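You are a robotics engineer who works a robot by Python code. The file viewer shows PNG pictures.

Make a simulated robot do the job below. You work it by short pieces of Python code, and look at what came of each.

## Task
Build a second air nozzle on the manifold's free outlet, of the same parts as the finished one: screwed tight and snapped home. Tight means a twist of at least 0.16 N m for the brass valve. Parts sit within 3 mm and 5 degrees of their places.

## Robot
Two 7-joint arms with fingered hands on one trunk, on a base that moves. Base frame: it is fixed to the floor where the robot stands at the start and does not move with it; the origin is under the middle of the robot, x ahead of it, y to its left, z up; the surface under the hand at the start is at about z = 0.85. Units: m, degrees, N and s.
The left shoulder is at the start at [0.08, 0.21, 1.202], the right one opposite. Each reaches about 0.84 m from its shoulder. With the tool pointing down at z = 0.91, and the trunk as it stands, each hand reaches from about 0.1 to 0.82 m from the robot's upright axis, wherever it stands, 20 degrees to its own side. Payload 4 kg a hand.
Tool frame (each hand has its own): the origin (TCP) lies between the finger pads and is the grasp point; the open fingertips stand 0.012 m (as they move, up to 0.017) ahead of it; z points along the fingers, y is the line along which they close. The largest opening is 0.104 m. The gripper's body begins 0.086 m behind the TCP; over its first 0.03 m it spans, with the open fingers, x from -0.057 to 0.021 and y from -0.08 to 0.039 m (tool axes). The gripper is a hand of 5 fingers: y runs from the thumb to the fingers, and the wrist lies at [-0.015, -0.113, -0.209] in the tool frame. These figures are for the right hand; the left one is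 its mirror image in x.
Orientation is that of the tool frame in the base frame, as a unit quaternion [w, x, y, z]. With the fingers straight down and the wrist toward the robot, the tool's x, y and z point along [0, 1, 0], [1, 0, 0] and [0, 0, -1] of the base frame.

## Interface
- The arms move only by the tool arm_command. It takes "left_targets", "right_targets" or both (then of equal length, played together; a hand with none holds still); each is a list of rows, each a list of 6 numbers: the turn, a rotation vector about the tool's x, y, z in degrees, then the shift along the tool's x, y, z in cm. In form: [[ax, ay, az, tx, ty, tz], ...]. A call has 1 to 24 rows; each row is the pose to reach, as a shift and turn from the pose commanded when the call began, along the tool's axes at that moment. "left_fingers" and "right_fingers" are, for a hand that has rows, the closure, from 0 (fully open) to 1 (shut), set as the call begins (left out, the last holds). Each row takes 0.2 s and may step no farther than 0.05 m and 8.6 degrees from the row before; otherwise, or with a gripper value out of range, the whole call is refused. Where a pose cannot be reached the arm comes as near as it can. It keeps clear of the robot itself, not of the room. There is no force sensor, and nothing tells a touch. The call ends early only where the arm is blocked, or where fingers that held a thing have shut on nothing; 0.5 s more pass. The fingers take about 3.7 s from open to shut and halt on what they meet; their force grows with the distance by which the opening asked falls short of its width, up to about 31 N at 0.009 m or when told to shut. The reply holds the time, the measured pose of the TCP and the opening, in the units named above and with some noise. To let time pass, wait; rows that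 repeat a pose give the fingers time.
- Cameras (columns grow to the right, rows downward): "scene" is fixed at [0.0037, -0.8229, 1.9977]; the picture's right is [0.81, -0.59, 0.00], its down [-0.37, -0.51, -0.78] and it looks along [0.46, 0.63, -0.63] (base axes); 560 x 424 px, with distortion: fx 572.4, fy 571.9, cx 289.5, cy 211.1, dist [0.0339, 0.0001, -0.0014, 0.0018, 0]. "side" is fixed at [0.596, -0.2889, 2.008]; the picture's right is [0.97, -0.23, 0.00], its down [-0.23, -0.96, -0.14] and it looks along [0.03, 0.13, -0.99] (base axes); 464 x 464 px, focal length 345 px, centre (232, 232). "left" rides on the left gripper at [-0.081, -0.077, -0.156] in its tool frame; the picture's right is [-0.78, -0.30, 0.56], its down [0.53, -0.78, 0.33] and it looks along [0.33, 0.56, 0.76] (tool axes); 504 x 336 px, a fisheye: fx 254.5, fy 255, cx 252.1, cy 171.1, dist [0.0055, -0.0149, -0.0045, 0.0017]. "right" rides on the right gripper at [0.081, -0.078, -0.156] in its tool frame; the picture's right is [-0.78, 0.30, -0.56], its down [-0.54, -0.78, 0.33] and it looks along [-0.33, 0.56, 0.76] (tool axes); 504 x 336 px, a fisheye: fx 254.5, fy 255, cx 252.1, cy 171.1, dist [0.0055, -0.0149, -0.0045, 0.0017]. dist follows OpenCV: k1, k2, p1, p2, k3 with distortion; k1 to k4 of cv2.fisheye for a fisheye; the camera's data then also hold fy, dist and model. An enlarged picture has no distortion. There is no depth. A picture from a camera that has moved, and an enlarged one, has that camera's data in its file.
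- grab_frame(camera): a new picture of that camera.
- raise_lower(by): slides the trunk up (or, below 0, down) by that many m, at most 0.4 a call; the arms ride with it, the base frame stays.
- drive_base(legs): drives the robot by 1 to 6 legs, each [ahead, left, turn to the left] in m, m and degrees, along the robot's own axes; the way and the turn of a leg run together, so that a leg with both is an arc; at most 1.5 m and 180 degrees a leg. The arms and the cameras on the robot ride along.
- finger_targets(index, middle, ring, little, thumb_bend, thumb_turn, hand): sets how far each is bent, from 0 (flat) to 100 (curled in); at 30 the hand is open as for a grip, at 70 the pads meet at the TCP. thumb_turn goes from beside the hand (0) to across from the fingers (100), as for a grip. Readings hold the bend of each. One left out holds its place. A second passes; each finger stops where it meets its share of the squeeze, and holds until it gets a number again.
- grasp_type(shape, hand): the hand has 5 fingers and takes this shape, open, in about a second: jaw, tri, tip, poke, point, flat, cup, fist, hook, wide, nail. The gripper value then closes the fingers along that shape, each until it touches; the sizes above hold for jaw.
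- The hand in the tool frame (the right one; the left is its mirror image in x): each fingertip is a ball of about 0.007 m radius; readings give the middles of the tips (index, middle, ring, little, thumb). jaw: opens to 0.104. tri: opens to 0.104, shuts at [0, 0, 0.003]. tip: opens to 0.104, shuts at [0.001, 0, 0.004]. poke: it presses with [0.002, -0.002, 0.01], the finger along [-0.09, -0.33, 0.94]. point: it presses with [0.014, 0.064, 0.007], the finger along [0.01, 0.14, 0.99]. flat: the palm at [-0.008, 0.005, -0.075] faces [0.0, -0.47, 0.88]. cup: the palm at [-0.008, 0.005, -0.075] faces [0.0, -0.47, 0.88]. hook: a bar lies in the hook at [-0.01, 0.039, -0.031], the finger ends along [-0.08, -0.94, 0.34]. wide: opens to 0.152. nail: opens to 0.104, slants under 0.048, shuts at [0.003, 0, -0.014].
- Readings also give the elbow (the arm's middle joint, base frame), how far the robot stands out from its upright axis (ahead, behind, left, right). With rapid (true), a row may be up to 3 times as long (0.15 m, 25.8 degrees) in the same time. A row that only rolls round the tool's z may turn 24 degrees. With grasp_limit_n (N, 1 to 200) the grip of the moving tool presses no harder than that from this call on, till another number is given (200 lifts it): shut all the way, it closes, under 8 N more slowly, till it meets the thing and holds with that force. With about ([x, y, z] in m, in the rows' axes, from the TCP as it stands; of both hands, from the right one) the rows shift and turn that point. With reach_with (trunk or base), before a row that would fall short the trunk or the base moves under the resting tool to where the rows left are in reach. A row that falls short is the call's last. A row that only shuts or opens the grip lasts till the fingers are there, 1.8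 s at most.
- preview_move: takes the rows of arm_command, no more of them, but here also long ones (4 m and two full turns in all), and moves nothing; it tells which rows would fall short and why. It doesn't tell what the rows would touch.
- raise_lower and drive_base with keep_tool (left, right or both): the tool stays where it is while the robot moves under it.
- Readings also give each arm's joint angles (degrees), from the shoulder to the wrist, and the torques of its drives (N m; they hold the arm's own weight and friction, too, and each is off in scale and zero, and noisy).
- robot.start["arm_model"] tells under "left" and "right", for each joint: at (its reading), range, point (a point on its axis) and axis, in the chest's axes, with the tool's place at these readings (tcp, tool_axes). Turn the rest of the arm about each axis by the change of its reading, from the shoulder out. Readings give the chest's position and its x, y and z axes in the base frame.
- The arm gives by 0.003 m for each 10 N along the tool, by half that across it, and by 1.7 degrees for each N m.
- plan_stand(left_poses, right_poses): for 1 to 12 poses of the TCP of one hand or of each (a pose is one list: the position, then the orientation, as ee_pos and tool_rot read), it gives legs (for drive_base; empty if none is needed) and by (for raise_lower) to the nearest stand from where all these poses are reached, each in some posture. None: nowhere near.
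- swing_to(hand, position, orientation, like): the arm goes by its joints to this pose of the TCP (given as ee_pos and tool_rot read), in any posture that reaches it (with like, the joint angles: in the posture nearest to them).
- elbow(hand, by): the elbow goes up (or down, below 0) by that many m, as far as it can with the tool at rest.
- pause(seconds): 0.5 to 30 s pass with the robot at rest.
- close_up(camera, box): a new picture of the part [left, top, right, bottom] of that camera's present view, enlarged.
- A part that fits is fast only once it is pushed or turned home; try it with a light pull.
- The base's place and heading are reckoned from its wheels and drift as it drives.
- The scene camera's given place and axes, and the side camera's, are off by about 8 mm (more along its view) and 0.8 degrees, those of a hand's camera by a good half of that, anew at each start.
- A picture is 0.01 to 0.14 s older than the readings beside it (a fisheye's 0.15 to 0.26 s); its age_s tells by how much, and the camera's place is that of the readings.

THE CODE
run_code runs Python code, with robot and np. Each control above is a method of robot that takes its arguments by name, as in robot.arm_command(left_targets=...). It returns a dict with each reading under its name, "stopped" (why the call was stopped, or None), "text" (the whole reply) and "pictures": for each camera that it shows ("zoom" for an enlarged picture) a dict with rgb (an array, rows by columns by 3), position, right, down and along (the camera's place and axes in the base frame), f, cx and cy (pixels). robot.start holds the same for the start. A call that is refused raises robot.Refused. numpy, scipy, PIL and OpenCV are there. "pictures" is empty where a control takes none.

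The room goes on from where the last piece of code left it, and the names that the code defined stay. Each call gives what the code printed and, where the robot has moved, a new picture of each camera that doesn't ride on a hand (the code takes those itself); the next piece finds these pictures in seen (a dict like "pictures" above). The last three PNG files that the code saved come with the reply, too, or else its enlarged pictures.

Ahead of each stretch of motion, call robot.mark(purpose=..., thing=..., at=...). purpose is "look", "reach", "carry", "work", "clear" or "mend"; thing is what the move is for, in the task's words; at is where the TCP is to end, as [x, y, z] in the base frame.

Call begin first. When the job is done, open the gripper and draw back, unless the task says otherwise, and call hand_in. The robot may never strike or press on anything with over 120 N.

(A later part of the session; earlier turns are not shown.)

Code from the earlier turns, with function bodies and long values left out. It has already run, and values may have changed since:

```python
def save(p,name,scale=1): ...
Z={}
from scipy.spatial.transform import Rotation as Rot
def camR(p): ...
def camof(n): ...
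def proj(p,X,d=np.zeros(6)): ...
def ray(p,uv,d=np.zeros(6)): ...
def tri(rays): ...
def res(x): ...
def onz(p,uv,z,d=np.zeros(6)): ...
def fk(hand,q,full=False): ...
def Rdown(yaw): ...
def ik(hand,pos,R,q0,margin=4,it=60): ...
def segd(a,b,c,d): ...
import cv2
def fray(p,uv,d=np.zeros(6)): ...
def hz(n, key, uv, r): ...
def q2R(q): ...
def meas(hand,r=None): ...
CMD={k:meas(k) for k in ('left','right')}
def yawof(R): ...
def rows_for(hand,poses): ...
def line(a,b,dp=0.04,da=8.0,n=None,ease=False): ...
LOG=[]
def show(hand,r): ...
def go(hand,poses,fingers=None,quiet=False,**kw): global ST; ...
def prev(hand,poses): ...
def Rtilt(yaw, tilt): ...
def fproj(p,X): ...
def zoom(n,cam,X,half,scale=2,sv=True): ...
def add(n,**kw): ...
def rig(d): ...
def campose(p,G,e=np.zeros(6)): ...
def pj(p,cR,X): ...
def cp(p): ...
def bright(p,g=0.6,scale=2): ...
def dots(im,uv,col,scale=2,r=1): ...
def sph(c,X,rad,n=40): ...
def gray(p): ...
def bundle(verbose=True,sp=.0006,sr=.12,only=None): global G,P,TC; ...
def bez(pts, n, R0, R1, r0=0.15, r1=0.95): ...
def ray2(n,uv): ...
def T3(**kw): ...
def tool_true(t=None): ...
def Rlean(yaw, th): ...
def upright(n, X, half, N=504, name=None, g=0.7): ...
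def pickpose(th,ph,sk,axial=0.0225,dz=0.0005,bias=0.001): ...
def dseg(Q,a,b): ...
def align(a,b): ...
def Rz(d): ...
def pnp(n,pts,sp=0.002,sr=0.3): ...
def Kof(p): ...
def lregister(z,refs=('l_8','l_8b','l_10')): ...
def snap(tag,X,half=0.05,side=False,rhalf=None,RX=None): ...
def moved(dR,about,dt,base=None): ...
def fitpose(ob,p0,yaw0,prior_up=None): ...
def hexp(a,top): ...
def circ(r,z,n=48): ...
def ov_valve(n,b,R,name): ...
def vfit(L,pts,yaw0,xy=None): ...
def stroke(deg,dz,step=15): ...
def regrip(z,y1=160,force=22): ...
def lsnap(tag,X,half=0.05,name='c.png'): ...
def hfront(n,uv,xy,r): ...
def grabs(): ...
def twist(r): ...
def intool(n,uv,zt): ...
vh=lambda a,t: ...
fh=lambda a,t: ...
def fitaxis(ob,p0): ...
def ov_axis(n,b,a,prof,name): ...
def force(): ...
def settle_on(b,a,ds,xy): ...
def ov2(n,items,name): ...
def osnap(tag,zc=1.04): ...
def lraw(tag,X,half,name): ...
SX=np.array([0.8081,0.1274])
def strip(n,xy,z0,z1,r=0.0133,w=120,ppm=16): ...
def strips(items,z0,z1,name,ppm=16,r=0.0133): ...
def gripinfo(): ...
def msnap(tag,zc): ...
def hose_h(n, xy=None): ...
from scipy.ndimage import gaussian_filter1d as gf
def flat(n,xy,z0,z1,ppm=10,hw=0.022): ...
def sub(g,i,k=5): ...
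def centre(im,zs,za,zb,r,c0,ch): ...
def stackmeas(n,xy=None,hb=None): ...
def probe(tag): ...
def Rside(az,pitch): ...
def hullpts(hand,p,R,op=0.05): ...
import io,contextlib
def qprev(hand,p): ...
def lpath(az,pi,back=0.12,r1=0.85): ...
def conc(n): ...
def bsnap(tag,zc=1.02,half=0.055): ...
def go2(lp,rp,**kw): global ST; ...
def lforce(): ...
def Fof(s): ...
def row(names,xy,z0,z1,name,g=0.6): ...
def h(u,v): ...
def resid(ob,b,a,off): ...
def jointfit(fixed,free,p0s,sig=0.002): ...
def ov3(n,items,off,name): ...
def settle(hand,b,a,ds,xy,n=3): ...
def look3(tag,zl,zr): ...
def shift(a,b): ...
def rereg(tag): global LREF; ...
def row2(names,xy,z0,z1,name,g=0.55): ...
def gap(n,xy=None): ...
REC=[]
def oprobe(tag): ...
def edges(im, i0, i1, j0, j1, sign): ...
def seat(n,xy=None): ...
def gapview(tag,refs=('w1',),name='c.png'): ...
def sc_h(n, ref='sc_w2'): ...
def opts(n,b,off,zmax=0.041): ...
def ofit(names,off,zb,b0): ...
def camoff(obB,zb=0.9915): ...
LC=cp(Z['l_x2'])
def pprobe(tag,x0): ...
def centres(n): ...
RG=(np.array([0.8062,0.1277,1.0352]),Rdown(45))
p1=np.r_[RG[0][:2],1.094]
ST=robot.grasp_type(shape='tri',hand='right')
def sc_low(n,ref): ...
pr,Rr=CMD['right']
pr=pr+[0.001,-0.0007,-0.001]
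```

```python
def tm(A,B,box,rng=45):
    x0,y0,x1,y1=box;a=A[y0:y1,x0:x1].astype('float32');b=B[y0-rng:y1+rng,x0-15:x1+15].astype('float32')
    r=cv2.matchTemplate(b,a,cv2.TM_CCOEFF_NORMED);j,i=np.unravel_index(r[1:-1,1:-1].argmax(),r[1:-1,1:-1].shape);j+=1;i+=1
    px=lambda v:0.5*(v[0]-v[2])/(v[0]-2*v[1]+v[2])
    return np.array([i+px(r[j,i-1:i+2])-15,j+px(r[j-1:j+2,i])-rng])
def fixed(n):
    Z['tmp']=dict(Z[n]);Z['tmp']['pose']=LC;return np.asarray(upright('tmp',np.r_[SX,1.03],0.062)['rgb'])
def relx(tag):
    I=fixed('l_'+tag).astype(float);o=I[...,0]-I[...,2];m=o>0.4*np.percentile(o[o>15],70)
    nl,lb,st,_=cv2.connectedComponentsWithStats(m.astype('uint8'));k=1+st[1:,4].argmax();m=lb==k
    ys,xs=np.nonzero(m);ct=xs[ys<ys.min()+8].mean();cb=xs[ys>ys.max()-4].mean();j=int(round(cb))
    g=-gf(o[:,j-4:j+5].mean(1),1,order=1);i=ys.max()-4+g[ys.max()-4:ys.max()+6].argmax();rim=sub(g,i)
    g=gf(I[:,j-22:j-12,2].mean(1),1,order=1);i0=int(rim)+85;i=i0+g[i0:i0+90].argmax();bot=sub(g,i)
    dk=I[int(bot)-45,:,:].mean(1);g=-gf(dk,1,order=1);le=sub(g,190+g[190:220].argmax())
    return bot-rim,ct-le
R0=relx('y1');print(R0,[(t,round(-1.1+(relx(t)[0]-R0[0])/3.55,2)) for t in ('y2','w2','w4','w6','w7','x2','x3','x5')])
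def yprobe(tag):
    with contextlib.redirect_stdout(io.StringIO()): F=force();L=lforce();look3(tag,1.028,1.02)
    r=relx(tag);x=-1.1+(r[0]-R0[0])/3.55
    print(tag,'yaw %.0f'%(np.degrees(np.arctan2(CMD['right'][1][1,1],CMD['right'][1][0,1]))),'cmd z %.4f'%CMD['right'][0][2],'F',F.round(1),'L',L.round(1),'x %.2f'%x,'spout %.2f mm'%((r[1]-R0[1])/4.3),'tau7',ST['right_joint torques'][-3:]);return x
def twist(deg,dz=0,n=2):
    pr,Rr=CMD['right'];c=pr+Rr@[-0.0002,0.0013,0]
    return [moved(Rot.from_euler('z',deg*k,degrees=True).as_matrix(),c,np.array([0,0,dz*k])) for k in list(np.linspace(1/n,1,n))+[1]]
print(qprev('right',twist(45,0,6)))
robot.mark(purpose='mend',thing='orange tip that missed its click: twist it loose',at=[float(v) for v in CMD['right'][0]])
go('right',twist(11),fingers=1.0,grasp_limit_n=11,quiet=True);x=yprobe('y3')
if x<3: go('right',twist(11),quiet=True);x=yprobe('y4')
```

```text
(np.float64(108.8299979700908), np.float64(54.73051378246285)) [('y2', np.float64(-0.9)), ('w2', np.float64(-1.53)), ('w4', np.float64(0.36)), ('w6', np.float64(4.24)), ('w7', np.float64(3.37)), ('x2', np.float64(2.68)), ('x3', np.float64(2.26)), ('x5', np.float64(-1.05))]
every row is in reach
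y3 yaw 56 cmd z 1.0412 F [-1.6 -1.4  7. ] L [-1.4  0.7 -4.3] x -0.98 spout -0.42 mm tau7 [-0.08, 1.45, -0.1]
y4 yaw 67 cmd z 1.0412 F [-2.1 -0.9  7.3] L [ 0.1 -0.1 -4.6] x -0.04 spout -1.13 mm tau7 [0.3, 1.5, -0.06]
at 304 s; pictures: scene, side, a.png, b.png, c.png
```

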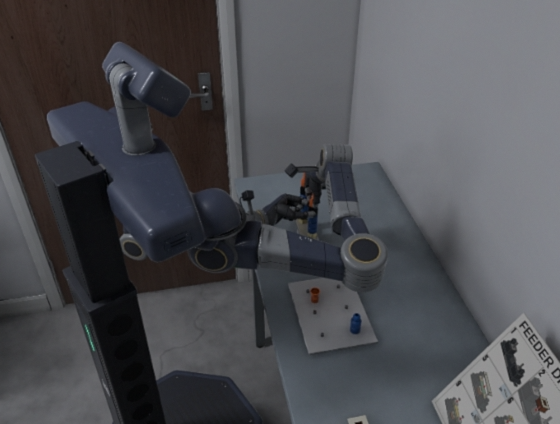

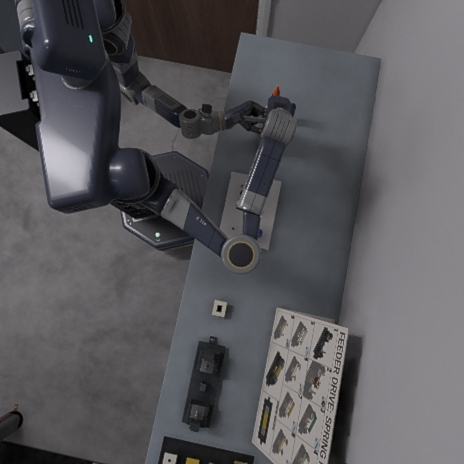

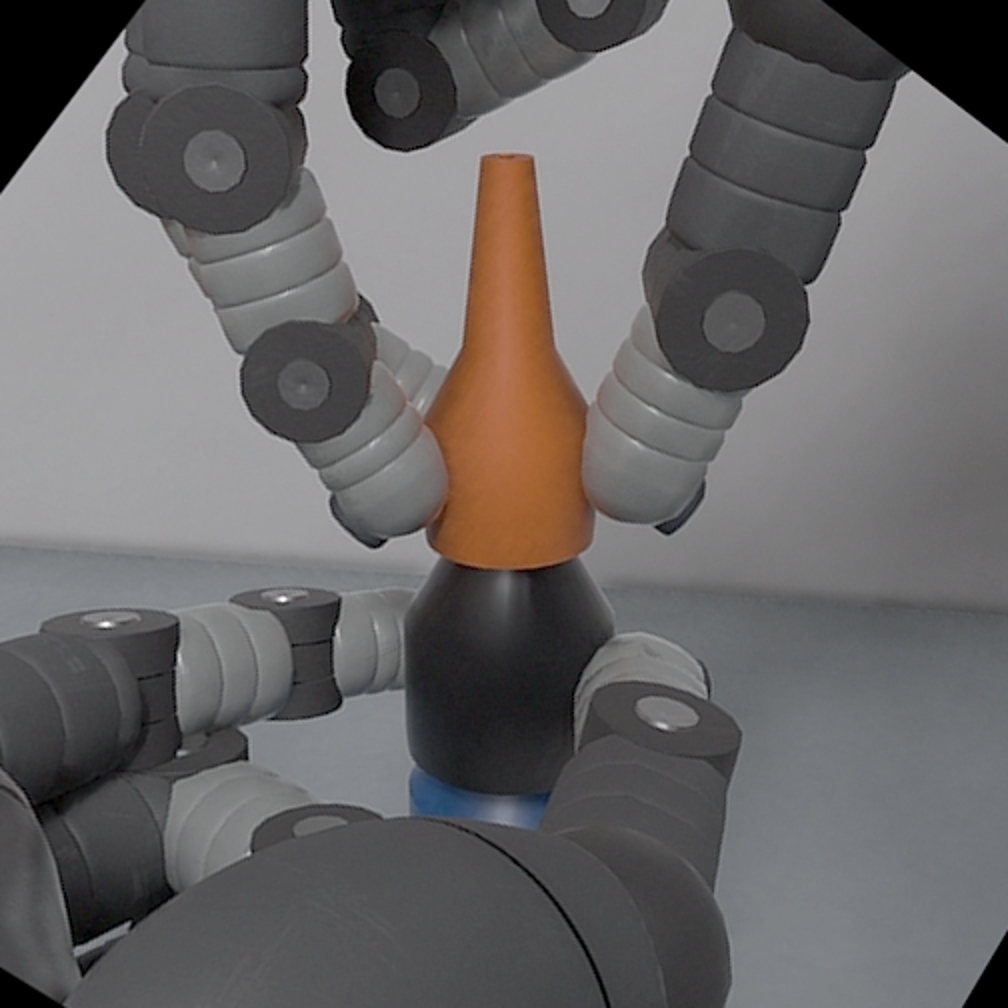

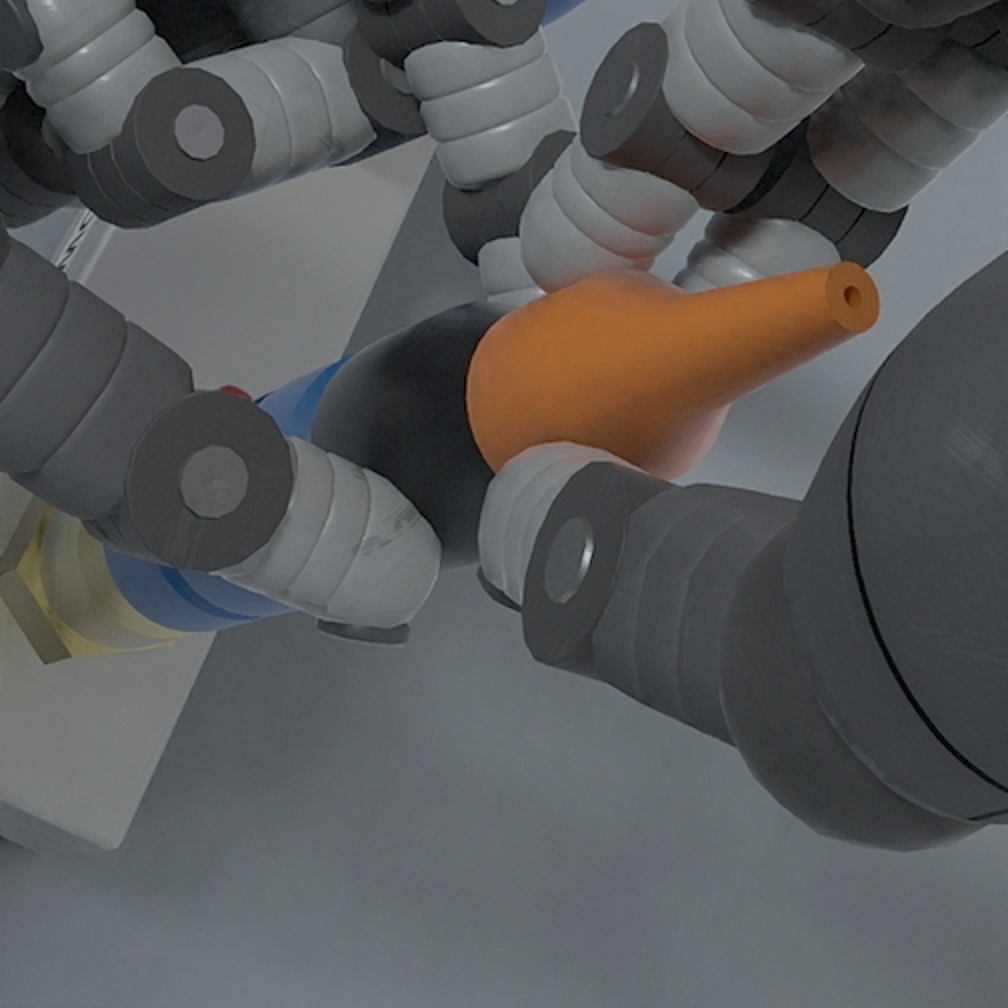

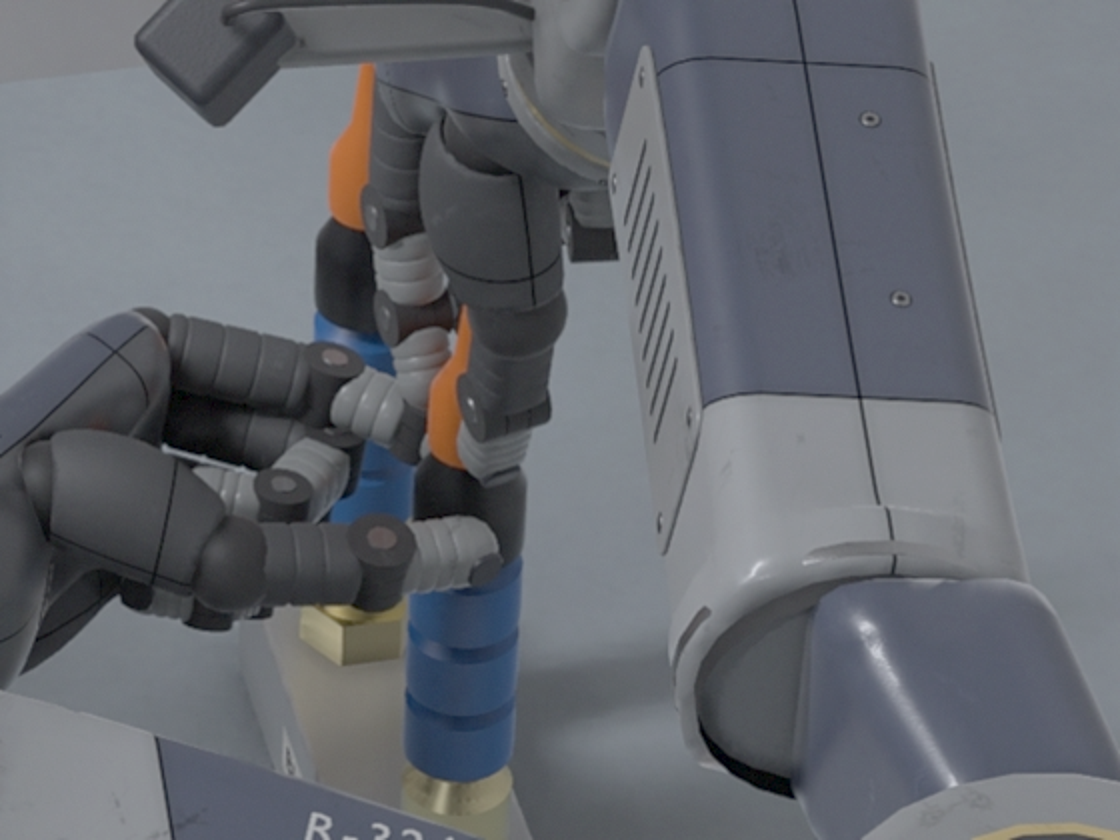

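```python
import inspect
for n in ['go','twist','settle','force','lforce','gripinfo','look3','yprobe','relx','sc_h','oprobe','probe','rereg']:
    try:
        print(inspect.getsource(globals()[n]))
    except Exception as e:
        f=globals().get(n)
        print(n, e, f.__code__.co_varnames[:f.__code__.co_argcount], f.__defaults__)
print(CMD)
print(force(), lforce())
```

```text
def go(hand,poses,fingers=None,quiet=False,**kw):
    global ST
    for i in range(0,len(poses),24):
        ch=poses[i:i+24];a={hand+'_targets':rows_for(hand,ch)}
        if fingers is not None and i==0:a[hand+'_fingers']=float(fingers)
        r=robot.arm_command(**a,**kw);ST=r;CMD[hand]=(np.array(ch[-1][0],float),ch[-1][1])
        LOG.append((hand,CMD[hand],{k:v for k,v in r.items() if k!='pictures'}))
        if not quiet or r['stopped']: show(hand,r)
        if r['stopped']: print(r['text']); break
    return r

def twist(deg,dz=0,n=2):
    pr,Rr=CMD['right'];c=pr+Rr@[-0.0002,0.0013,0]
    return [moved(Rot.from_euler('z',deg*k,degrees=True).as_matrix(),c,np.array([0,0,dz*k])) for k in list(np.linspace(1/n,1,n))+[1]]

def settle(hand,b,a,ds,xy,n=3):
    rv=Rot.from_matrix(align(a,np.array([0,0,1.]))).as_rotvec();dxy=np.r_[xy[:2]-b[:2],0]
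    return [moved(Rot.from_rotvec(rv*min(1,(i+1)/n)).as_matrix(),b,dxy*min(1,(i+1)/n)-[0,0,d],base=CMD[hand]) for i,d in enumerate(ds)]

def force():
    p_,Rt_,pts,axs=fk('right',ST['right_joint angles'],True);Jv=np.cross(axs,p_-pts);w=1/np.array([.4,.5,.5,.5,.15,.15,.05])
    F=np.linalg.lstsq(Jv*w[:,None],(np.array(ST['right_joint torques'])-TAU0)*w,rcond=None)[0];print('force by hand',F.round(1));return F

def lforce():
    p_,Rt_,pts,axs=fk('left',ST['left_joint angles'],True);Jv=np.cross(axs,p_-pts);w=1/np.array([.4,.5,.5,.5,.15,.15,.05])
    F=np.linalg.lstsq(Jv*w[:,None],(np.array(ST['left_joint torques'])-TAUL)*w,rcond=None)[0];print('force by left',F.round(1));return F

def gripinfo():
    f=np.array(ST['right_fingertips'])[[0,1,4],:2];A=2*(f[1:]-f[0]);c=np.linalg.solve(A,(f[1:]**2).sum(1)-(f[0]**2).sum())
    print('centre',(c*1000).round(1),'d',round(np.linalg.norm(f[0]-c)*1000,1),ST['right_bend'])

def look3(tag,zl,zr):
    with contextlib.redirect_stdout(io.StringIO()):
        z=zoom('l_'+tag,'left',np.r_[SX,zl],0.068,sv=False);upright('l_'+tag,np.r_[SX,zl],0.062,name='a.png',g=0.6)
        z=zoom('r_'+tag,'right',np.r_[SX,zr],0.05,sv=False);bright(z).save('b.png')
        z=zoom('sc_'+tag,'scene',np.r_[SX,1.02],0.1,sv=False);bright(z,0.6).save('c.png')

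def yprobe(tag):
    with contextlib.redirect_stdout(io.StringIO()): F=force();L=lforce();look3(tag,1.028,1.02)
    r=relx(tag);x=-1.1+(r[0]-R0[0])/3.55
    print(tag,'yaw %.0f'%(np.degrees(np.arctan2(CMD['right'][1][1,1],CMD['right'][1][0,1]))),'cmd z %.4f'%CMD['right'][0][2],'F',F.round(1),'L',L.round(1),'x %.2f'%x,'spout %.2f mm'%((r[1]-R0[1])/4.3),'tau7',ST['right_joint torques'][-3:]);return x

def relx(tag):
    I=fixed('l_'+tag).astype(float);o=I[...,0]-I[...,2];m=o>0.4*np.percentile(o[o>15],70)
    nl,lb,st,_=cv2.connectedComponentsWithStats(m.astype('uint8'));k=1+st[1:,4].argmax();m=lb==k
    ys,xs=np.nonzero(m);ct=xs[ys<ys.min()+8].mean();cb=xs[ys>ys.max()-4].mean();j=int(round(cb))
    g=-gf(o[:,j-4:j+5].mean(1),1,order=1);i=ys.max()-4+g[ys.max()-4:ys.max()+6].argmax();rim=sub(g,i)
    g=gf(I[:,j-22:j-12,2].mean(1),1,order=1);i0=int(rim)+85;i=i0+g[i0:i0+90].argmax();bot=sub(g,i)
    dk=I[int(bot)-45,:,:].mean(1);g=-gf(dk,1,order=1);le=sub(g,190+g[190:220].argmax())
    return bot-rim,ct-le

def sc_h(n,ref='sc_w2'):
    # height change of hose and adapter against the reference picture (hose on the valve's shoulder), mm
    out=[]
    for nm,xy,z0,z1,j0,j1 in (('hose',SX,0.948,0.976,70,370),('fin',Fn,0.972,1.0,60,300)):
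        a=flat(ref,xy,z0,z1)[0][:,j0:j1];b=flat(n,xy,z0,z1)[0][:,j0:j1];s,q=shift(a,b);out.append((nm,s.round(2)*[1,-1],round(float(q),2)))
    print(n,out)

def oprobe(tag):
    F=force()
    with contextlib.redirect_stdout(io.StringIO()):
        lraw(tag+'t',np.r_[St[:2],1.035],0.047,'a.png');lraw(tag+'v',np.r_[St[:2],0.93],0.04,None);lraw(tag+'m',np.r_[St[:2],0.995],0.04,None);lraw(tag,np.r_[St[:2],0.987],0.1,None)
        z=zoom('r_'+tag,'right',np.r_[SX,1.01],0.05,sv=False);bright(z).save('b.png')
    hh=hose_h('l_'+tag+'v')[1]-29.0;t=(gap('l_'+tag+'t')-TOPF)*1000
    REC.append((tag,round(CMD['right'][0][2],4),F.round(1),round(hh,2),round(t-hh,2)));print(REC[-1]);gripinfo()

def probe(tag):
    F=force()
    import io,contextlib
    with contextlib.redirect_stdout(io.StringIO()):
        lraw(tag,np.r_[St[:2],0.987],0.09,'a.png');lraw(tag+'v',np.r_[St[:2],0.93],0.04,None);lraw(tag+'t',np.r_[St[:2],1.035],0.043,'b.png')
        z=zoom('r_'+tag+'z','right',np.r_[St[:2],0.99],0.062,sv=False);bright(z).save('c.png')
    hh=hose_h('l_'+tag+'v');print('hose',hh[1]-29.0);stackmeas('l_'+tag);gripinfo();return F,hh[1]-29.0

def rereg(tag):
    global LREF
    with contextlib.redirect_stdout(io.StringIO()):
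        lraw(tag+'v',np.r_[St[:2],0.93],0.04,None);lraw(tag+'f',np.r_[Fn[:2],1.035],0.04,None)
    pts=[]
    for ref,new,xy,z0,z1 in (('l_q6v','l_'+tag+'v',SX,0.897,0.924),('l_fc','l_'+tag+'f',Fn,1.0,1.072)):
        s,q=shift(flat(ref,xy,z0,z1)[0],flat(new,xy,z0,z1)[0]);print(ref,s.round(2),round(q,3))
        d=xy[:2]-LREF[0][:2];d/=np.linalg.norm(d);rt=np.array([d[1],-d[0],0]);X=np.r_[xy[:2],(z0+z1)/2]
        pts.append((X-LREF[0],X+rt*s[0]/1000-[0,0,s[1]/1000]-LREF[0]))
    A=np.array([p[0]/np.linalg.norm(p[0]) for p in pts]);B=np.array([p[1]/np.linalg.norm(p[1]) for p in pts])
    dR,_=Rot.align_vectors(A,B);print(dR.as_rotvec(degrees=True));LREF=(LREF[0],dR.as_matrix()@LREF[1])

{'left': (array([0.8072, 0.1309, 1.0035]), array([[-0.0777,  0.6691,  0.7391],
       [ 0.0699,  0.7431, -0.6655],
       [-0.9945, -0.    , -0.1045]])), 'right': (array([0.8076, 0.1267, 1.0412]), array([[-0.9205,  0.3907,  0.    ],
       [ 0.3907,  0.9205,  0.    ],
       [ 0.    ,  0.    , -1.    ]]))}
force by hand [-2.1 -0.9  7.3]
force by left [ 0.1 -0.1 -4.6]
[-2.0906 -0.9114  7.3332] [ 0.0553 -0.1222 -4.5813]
at 304 s; pictures: none, as the robot has not moved
```

```python
pr,Rr=CMD['right']
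robot.mark(purpose="work",thing="orange nozzle tip",at=[float(pr[0]),float(pr[1]),1.030])
yprobe('z0')
go('right',[(np.r_[pr[:2],z],Rr) for z in (1.0395,1.0378,1.0362,1.0346,1.0346)],quiet=True)
yprobe('z1')
try: sc_h('sc_z1')
except Exception as e: print(e)
```

```text
z0 yaw 67 cmd z 1.0412 F [-2.1 -0.9  7.3] L [ 0.1 -0.1 -4.6] x -0.19 spout -1.12 mm tau7 [0.3, 1.5, -0.06]
z1 yaw 67 cmd z 1.0346 F [-0.4 -0.4  0.9] L [-0.4 -0.8 -0.3] x -0.19 spout -0.89 mm tau7 [-0.08, 1.11, -0.21]
sc_z1 [('hose', array([ 0.19, -0.45]), 0.98), ('fin', array([-0.62, -0.03]), 0.84)]
at 306 s; pictures: scene, side, a.png, b.png, c.png
```

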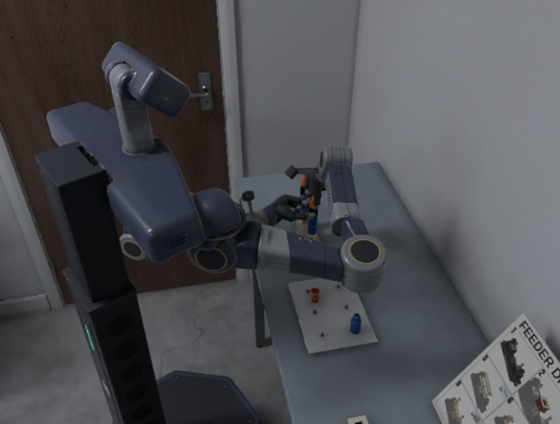

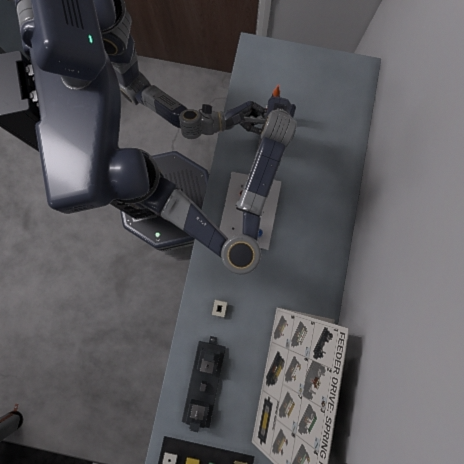

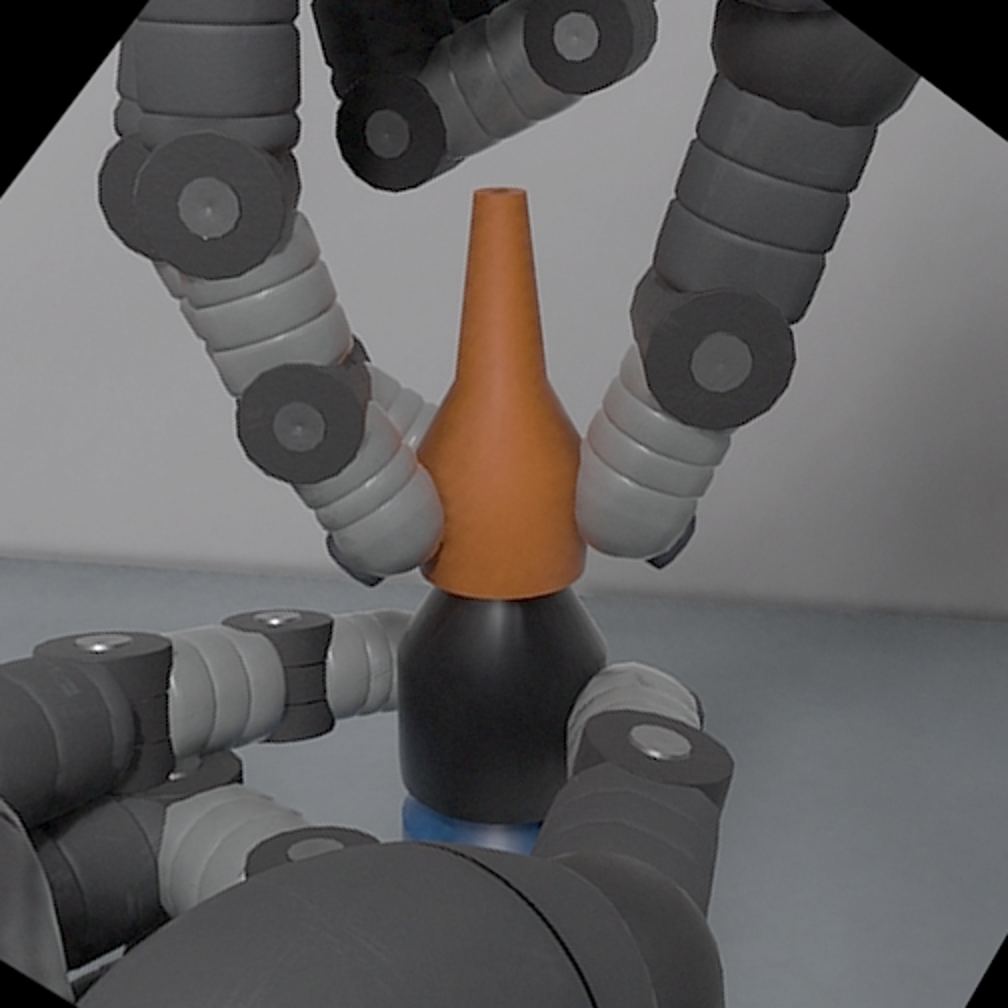

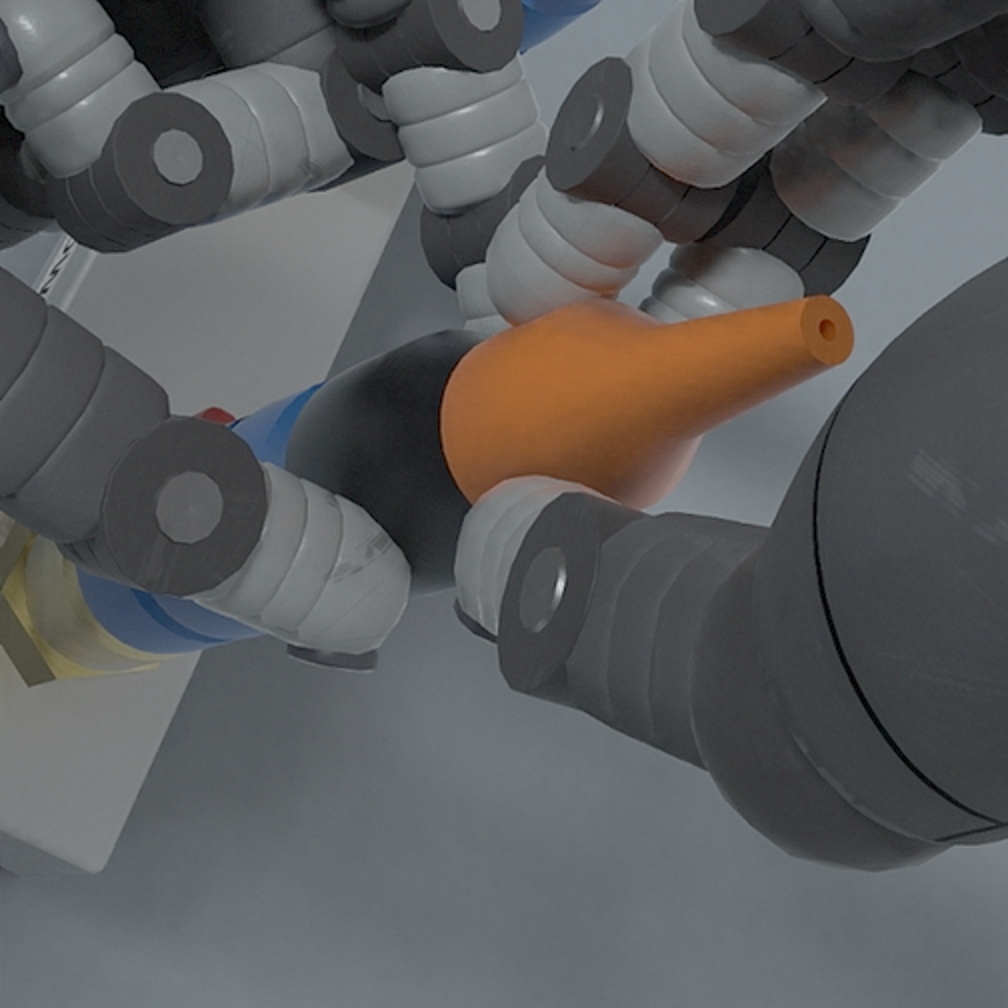

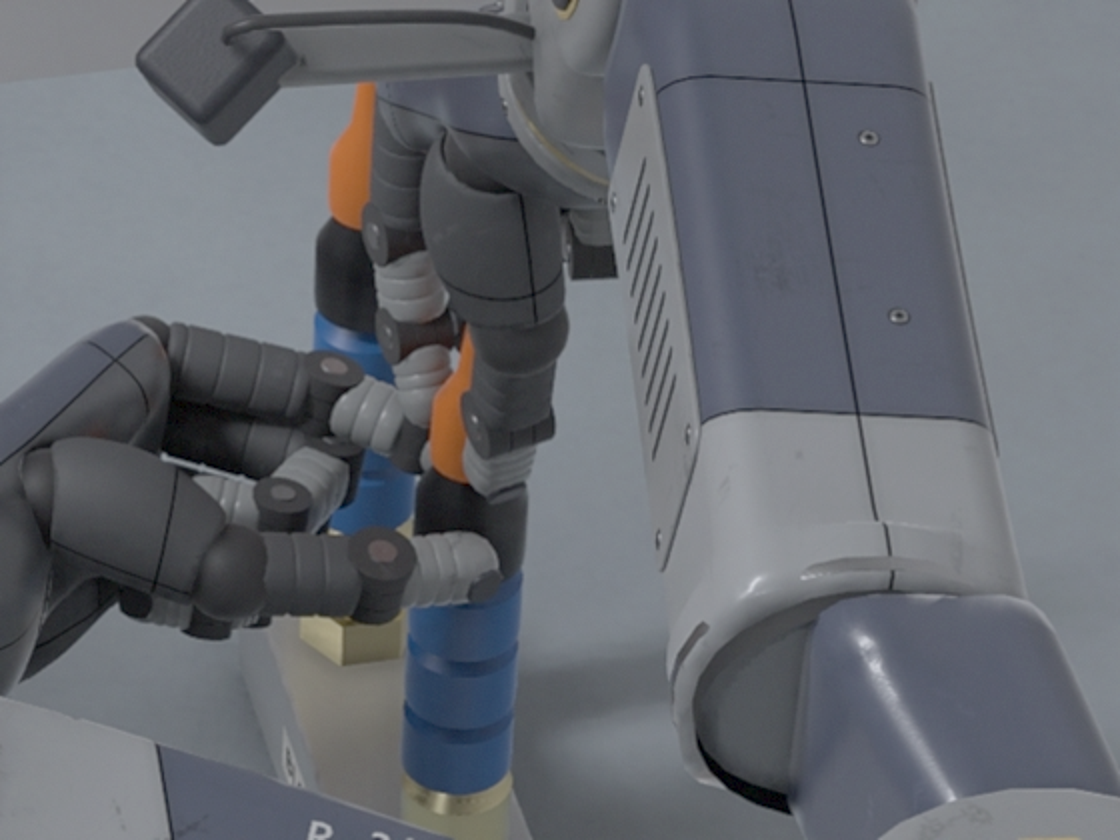

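```python
go('right',[(np.r_[pr[:2],z],Rr) for z in (1.0333,1.032,1.0307,1.0307)],quiet=True)
yprobe('z2')
go('right',[(np.r_[pr[:2],z],Rr) for z in (1.0298,1.029,1.0282,1.0282)],quiet=True)
x=yprobe('z3')
if x>-0.5:
    go('right',[(np.r_[pr[:2],z],Rr) for z in (1.0275,1.0268,1.0262,1.0262)],quiet=True)
    x=yprobe('z4')
```

```text
z2 yaw 67 cmd z 1.0307 F [ 0.5 -1.1 -4.7] L [ 0.1 -1.2 -0.9] x -0.67 spout -1.69 mm tau7 [-0.55, 0.47, -0.28]
z3 yaw 67 cmd z 1.0282 F [ 0.5 -1.5 -7.8] L [ 0.7 -1.1 -1.1] x -1.01 spout -1.73 mm tau7 [-0.72, 0.07, -0.31]
at 308 s; pictures: scene, side, a.png, b.png, c.png
```

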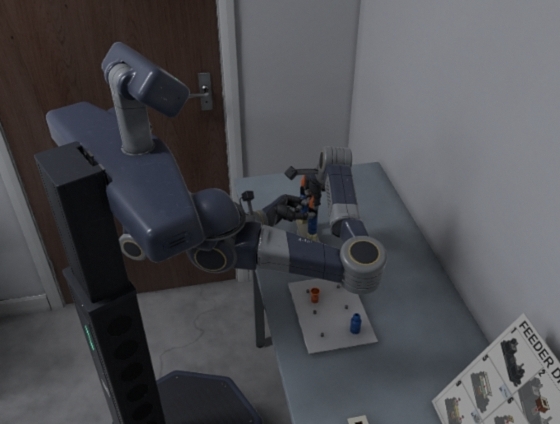

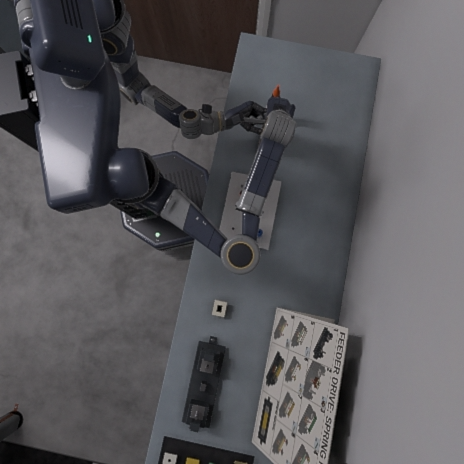

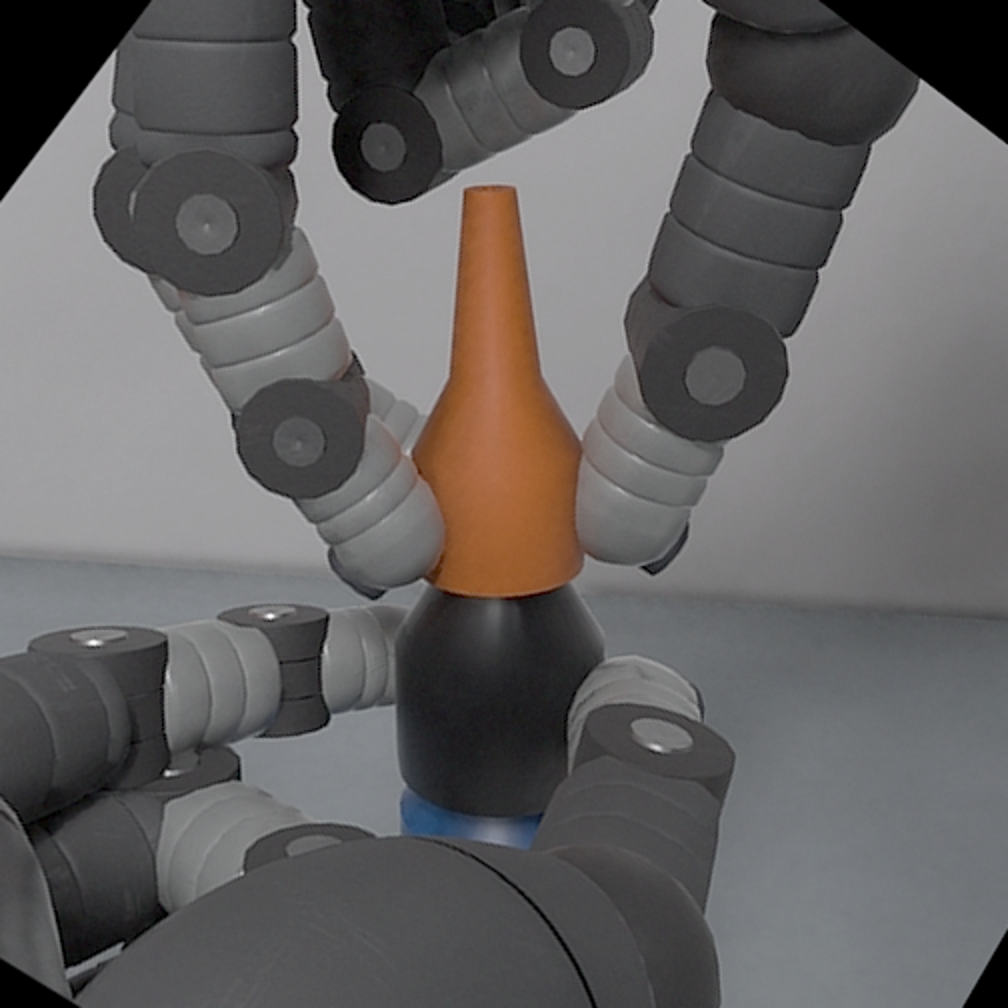

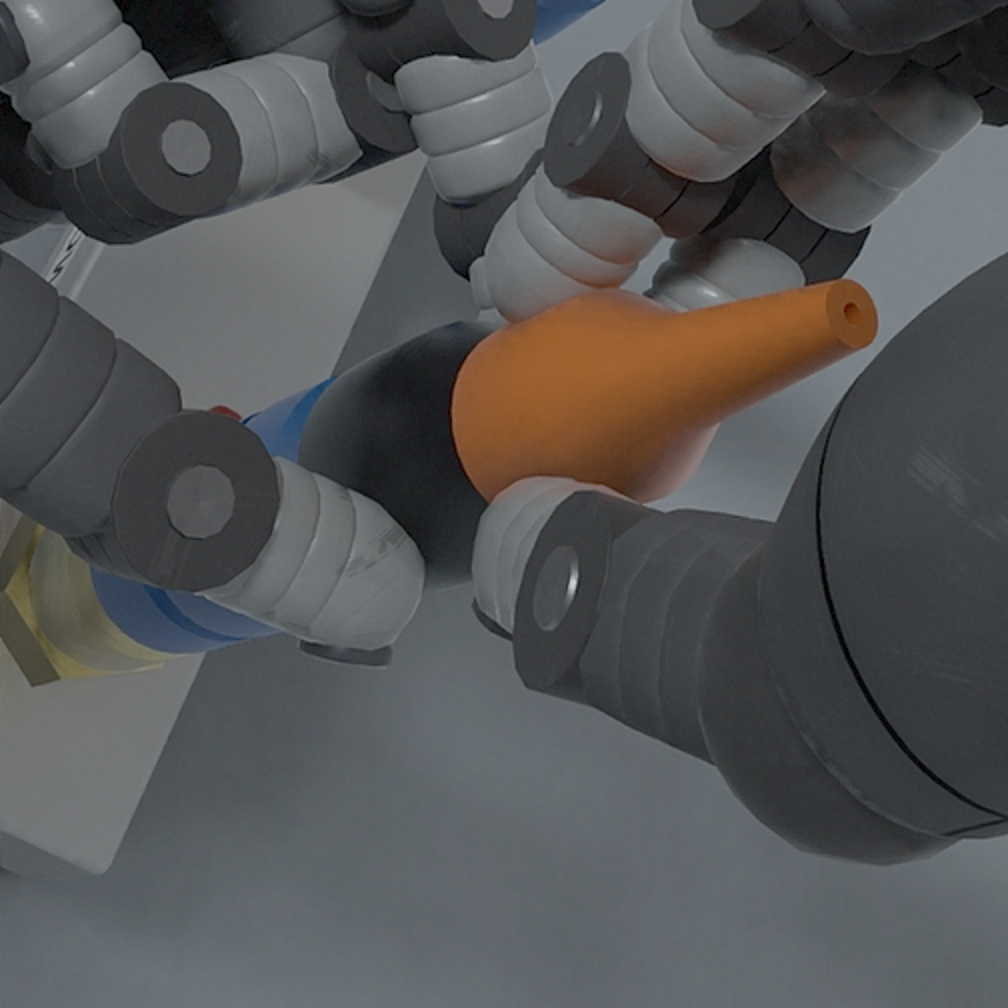

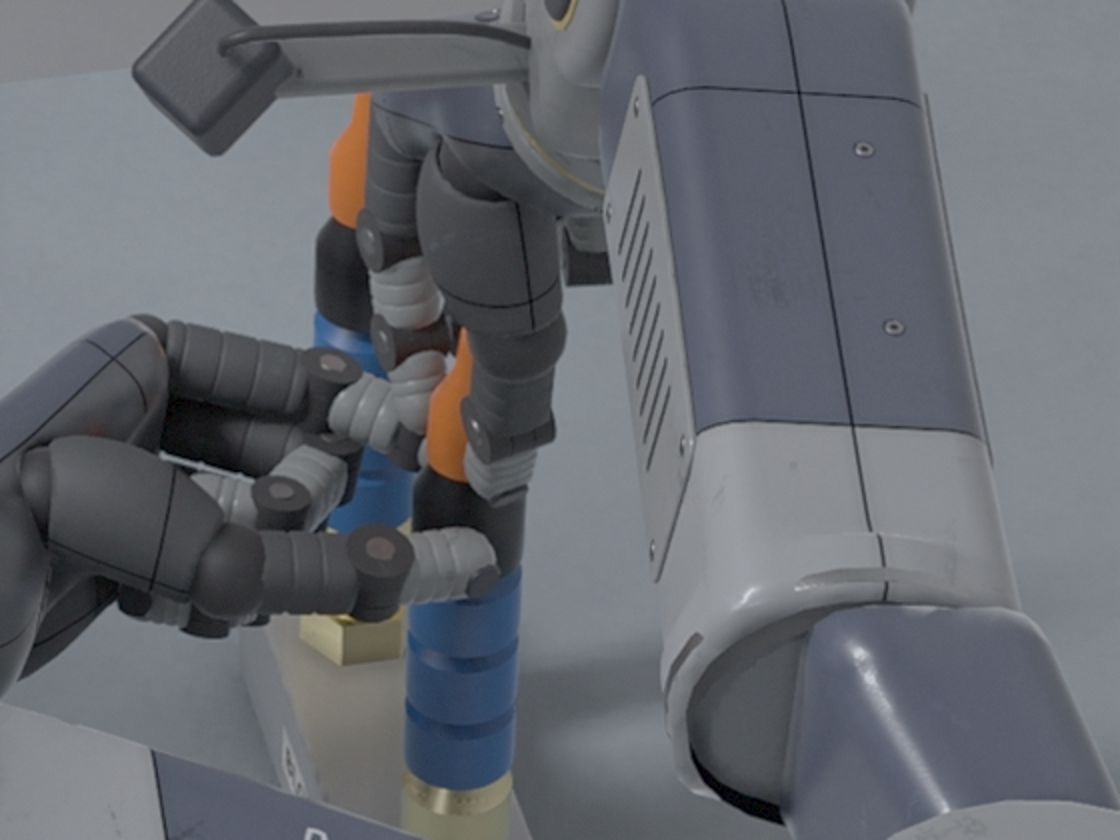

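```python
gripinfo()
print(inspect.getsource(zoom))
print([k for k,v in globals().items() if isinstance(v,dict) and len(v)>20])
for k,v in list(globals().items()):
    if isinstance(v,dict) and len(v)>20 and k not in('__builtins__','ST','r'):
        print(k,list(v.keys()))
for r_ in REC: print(r_)
```

```text
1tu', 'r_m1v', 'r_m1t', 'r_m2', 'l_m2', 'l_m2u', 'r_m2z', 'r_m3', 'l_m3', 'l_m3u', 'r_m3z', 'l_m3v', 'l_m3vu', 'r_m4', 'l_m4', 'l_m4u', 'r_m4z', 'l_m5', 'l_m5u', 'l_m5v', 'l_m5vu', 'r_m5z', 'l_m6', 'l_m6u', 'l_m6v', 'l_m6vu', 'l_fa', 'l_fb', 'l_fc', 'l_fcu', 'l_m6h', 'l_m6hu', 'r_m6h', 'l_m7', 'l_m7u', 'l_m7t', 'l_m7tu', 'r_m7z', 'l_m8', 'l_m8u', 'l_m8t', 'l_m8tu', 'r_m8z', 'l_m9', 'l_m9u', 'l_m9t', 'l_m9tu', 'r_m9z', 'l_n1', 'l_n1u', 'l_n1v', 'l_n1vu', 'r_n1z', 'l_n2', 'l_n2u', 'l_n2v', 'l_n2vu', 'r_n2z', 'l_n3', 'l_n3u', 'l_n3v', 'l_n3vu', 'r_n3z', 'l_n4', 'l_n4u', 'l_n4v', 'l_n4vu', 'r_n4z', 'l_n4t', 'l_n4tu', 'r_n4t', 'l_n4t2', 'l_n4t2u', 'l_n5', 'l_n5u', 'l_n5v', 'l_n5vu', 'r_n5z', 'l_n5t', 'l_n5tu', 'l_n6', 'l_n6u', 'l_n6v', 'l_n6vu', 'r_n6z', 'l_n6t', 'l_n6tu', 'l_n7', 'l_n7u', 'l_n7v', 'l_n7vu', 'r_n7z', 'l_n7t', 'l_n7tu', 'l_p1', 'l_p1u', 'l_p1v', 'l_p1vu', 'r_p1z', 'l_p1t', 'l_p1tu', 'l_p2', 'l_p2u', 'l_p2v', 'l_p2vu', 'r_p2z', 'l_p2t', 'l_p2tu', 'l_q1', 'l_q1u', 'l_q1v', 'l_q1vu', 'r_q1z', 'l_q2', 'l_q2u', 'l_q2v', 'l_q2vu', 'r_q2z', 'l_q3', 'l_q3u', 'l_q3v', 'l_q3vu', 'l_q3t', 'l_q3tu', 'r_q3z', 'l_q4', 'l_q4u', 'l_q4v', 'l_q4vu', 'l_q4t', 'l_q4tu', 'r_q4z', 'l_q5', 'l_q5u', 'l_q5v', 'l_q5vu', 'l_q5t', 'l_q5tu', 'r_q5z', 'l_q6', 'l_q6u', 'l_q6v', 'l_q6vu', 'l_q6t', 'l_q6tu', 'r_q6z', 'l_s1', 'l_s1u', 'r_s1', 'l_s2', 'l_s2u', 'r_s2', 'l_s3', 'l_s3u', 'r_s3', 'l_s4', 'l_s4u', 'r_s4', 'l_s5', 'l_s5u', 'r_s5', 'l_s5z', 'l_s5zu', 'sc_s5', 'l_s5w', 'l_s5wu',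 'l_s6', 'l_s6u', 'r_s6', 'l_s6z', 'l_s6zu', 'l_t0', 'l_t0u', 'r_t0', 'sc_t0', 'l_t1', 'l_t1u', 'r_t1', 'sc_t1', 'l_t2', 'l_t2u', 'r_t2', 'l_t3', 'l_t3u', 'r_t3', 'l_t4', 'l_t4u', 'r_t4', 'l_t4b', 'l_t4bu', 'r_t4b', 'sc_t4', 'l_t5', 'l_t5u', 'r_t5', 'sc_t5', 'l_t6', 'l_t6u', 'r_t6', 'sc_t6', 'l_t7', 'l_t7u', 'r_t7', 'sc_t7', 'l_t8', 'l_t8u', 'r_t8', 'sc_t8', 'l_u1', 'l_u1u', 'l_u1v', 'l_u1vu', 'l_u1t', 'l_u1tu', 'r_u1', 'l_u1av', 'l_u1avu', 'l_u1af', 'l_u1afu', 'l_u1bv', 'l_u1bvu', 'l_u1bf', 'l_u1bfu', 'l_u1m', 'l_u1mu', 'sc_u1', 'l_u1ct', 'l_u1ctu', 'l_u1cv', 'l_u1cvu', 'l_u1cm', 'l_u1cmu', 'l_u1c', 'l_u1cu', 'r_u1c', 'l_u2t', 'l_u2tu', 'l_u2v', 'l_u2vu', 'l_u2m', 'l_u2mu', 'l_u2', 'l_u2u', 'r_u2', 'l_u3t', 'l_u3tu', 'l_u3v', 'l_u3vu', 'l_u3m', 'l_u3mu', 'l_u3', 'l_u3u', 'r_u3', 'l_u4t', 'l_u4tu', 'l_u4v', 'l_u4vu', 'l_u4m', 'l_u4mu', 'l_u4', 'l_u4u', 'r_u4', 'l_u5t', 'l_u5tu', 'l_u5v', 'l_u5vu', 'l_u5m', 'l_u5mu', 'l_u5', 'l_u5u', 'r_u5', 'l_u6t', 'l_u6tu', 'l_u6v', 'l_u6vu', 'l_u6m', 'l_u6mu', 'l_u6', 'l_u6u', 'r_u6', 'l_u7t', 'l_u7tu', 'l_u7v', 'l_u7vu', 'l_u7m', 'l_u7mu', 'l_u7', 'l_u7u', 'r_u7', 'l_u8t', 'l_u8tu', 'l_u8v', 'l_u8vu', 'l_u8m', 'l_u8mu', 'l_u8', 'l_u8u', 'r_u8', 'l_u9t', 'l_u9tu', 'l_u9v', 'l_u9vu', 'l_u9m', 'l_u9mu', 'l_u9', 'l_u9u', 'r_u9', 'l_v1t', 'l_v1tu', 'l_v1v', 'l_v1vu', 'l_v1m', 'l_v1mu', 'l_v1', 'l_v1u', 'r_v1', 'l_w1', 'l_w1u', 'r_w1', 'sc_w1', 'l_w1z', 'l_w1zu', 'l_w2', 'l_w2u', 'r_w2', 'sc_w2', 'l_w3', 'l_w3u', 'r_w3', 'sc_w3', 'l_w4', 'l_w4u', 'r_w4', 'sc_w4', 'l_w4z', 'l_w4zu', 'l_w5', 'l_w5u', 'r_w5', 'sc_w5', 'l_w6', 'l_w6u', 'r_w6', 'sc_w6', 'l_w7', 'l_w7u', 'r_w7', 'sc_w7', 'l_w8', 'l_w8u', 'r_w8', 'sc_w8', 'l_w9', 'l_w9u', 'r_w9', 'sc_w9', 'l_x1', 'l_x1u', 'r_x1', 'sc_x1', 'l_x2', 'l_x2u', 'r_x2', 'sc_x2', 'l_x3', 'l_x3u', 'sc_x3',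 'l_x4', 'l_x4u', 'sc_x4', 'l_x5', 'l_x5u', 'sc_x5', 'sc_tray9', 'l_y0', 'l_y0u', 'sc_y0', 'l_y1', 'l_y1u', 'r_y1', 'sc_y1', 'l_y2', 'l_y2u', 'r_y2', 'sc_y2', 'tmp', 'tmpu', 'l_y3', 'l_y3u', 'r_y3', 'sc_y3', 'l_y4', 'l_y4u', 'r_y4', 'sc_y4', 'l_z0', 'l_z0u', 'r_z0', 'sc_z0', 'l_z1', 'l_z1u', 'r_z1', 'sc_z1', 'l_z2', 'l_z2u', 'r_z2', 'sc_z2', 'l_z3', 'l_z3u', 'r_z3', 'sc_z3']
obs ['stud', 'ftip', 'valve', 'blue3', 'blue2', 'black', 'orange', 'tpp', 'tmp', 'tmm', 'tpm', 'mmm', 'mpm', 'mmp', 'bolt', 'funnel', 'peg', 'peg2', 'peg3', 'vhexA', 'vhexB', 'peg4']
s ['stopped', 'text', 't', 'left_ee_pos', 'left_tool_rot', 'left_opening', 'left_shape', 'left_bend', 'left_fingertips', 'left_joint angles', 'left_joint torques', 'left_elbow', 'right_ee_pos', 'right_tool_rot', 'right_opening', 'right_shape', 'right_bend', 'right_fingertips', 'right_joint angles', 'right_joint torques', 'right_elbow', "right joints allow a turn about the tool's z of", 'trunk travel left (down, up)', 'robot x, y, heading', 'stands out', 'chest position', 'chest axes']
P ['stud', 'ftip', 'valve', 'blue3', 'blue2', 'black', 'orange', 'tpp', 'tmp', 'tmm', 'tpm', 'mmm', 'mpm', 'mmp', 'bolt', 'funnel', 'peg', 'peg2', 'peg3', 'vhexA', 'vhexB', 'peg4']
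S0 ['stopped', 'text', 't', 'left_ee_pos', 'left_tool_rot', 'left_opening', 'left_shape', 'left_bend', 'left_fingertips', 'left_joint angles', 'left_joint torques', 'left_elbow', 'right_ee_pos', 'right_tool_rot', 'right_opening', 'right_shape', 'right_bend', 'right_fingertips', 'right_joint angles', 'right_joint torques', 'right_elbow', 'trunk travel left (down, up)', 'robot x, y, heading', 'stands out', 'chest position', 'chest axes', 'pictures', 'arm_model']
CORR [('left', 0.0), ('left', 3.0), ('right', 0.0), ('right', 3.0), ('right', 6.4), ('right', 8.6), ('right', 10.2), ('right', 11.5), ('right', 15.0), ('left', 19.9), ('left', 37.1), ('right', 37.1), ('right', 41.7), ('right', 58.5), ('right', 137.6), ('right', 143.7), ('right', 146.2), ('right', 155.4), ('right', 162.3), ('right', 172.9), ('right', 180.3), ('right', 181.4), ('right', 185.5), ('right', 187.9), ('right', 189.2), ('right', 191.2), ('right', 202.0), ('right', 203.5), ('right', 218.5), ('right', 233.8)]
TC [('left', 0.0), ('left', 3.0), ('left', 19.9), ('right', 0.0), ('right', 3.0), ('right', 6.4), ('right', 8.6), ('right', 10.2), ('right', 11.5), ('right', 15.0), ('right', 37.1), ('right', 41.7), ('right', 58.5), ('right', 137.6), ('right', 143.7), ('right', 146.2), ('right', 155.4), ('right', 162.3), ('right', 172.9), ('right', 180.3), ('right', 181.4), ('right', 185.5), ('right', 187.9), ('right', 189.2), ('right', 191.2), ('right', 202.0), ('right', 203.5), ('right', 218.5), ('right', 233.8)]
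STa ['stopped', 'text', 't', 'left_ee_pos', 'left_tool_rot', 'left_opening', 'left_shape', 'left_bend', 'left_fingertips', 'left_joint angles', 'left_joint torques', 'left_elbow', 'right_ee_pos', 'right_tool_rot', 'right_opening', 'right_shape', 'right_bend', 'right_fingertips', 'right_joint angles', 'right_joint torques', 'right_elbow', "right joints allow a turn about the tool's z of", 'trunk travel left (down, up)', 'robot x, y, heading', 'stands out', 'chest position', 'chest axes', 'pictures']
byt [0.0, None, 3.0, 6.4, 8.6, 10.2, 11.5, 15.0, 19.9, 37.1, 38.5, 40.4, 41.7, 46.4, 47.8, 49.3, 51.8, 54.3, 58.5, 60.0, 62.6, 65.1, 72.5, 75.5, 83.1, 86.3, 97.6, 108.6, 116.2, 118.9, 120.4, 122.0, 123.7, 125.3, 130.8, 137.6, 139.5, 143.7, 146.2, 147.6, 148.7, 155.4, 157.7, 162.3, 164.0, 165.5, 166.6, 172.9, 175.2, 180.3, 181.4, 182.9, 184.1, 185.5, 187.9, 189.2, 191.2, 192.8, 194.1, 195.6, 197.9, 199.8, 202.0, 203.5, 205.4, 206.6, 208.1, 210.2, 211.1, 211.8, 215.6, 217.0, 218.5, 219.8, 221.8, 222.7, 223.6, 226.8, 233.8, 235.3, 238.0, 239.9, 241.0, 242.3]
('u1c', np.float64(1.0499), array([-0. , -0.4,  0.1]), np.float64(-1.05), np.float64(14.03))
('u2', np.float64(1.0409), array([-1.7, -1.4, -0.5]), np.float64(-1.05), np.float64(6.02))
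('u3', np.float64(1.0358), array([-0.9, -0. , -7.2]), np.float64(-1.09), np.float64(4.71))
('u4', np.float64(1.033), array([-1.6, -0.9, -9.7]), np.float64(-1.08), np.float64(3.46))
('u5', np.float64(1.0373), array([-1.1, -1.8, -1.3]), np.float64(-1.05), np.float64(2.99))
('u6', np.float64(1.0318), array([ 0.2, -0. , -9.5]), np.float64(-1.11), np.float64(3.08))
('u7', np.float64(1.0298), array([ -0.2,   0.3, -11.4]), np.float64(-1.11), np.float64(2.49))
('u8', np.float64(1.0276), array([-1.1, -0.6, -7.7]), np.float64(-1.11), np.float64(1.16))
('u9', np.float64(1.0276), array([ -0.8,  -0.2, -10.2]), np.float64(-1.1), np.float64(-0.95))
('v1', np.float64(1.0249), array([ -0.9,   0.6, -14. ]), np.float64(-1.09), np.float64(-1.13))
at 308 s; pictures: none, as the robot has not moved
```

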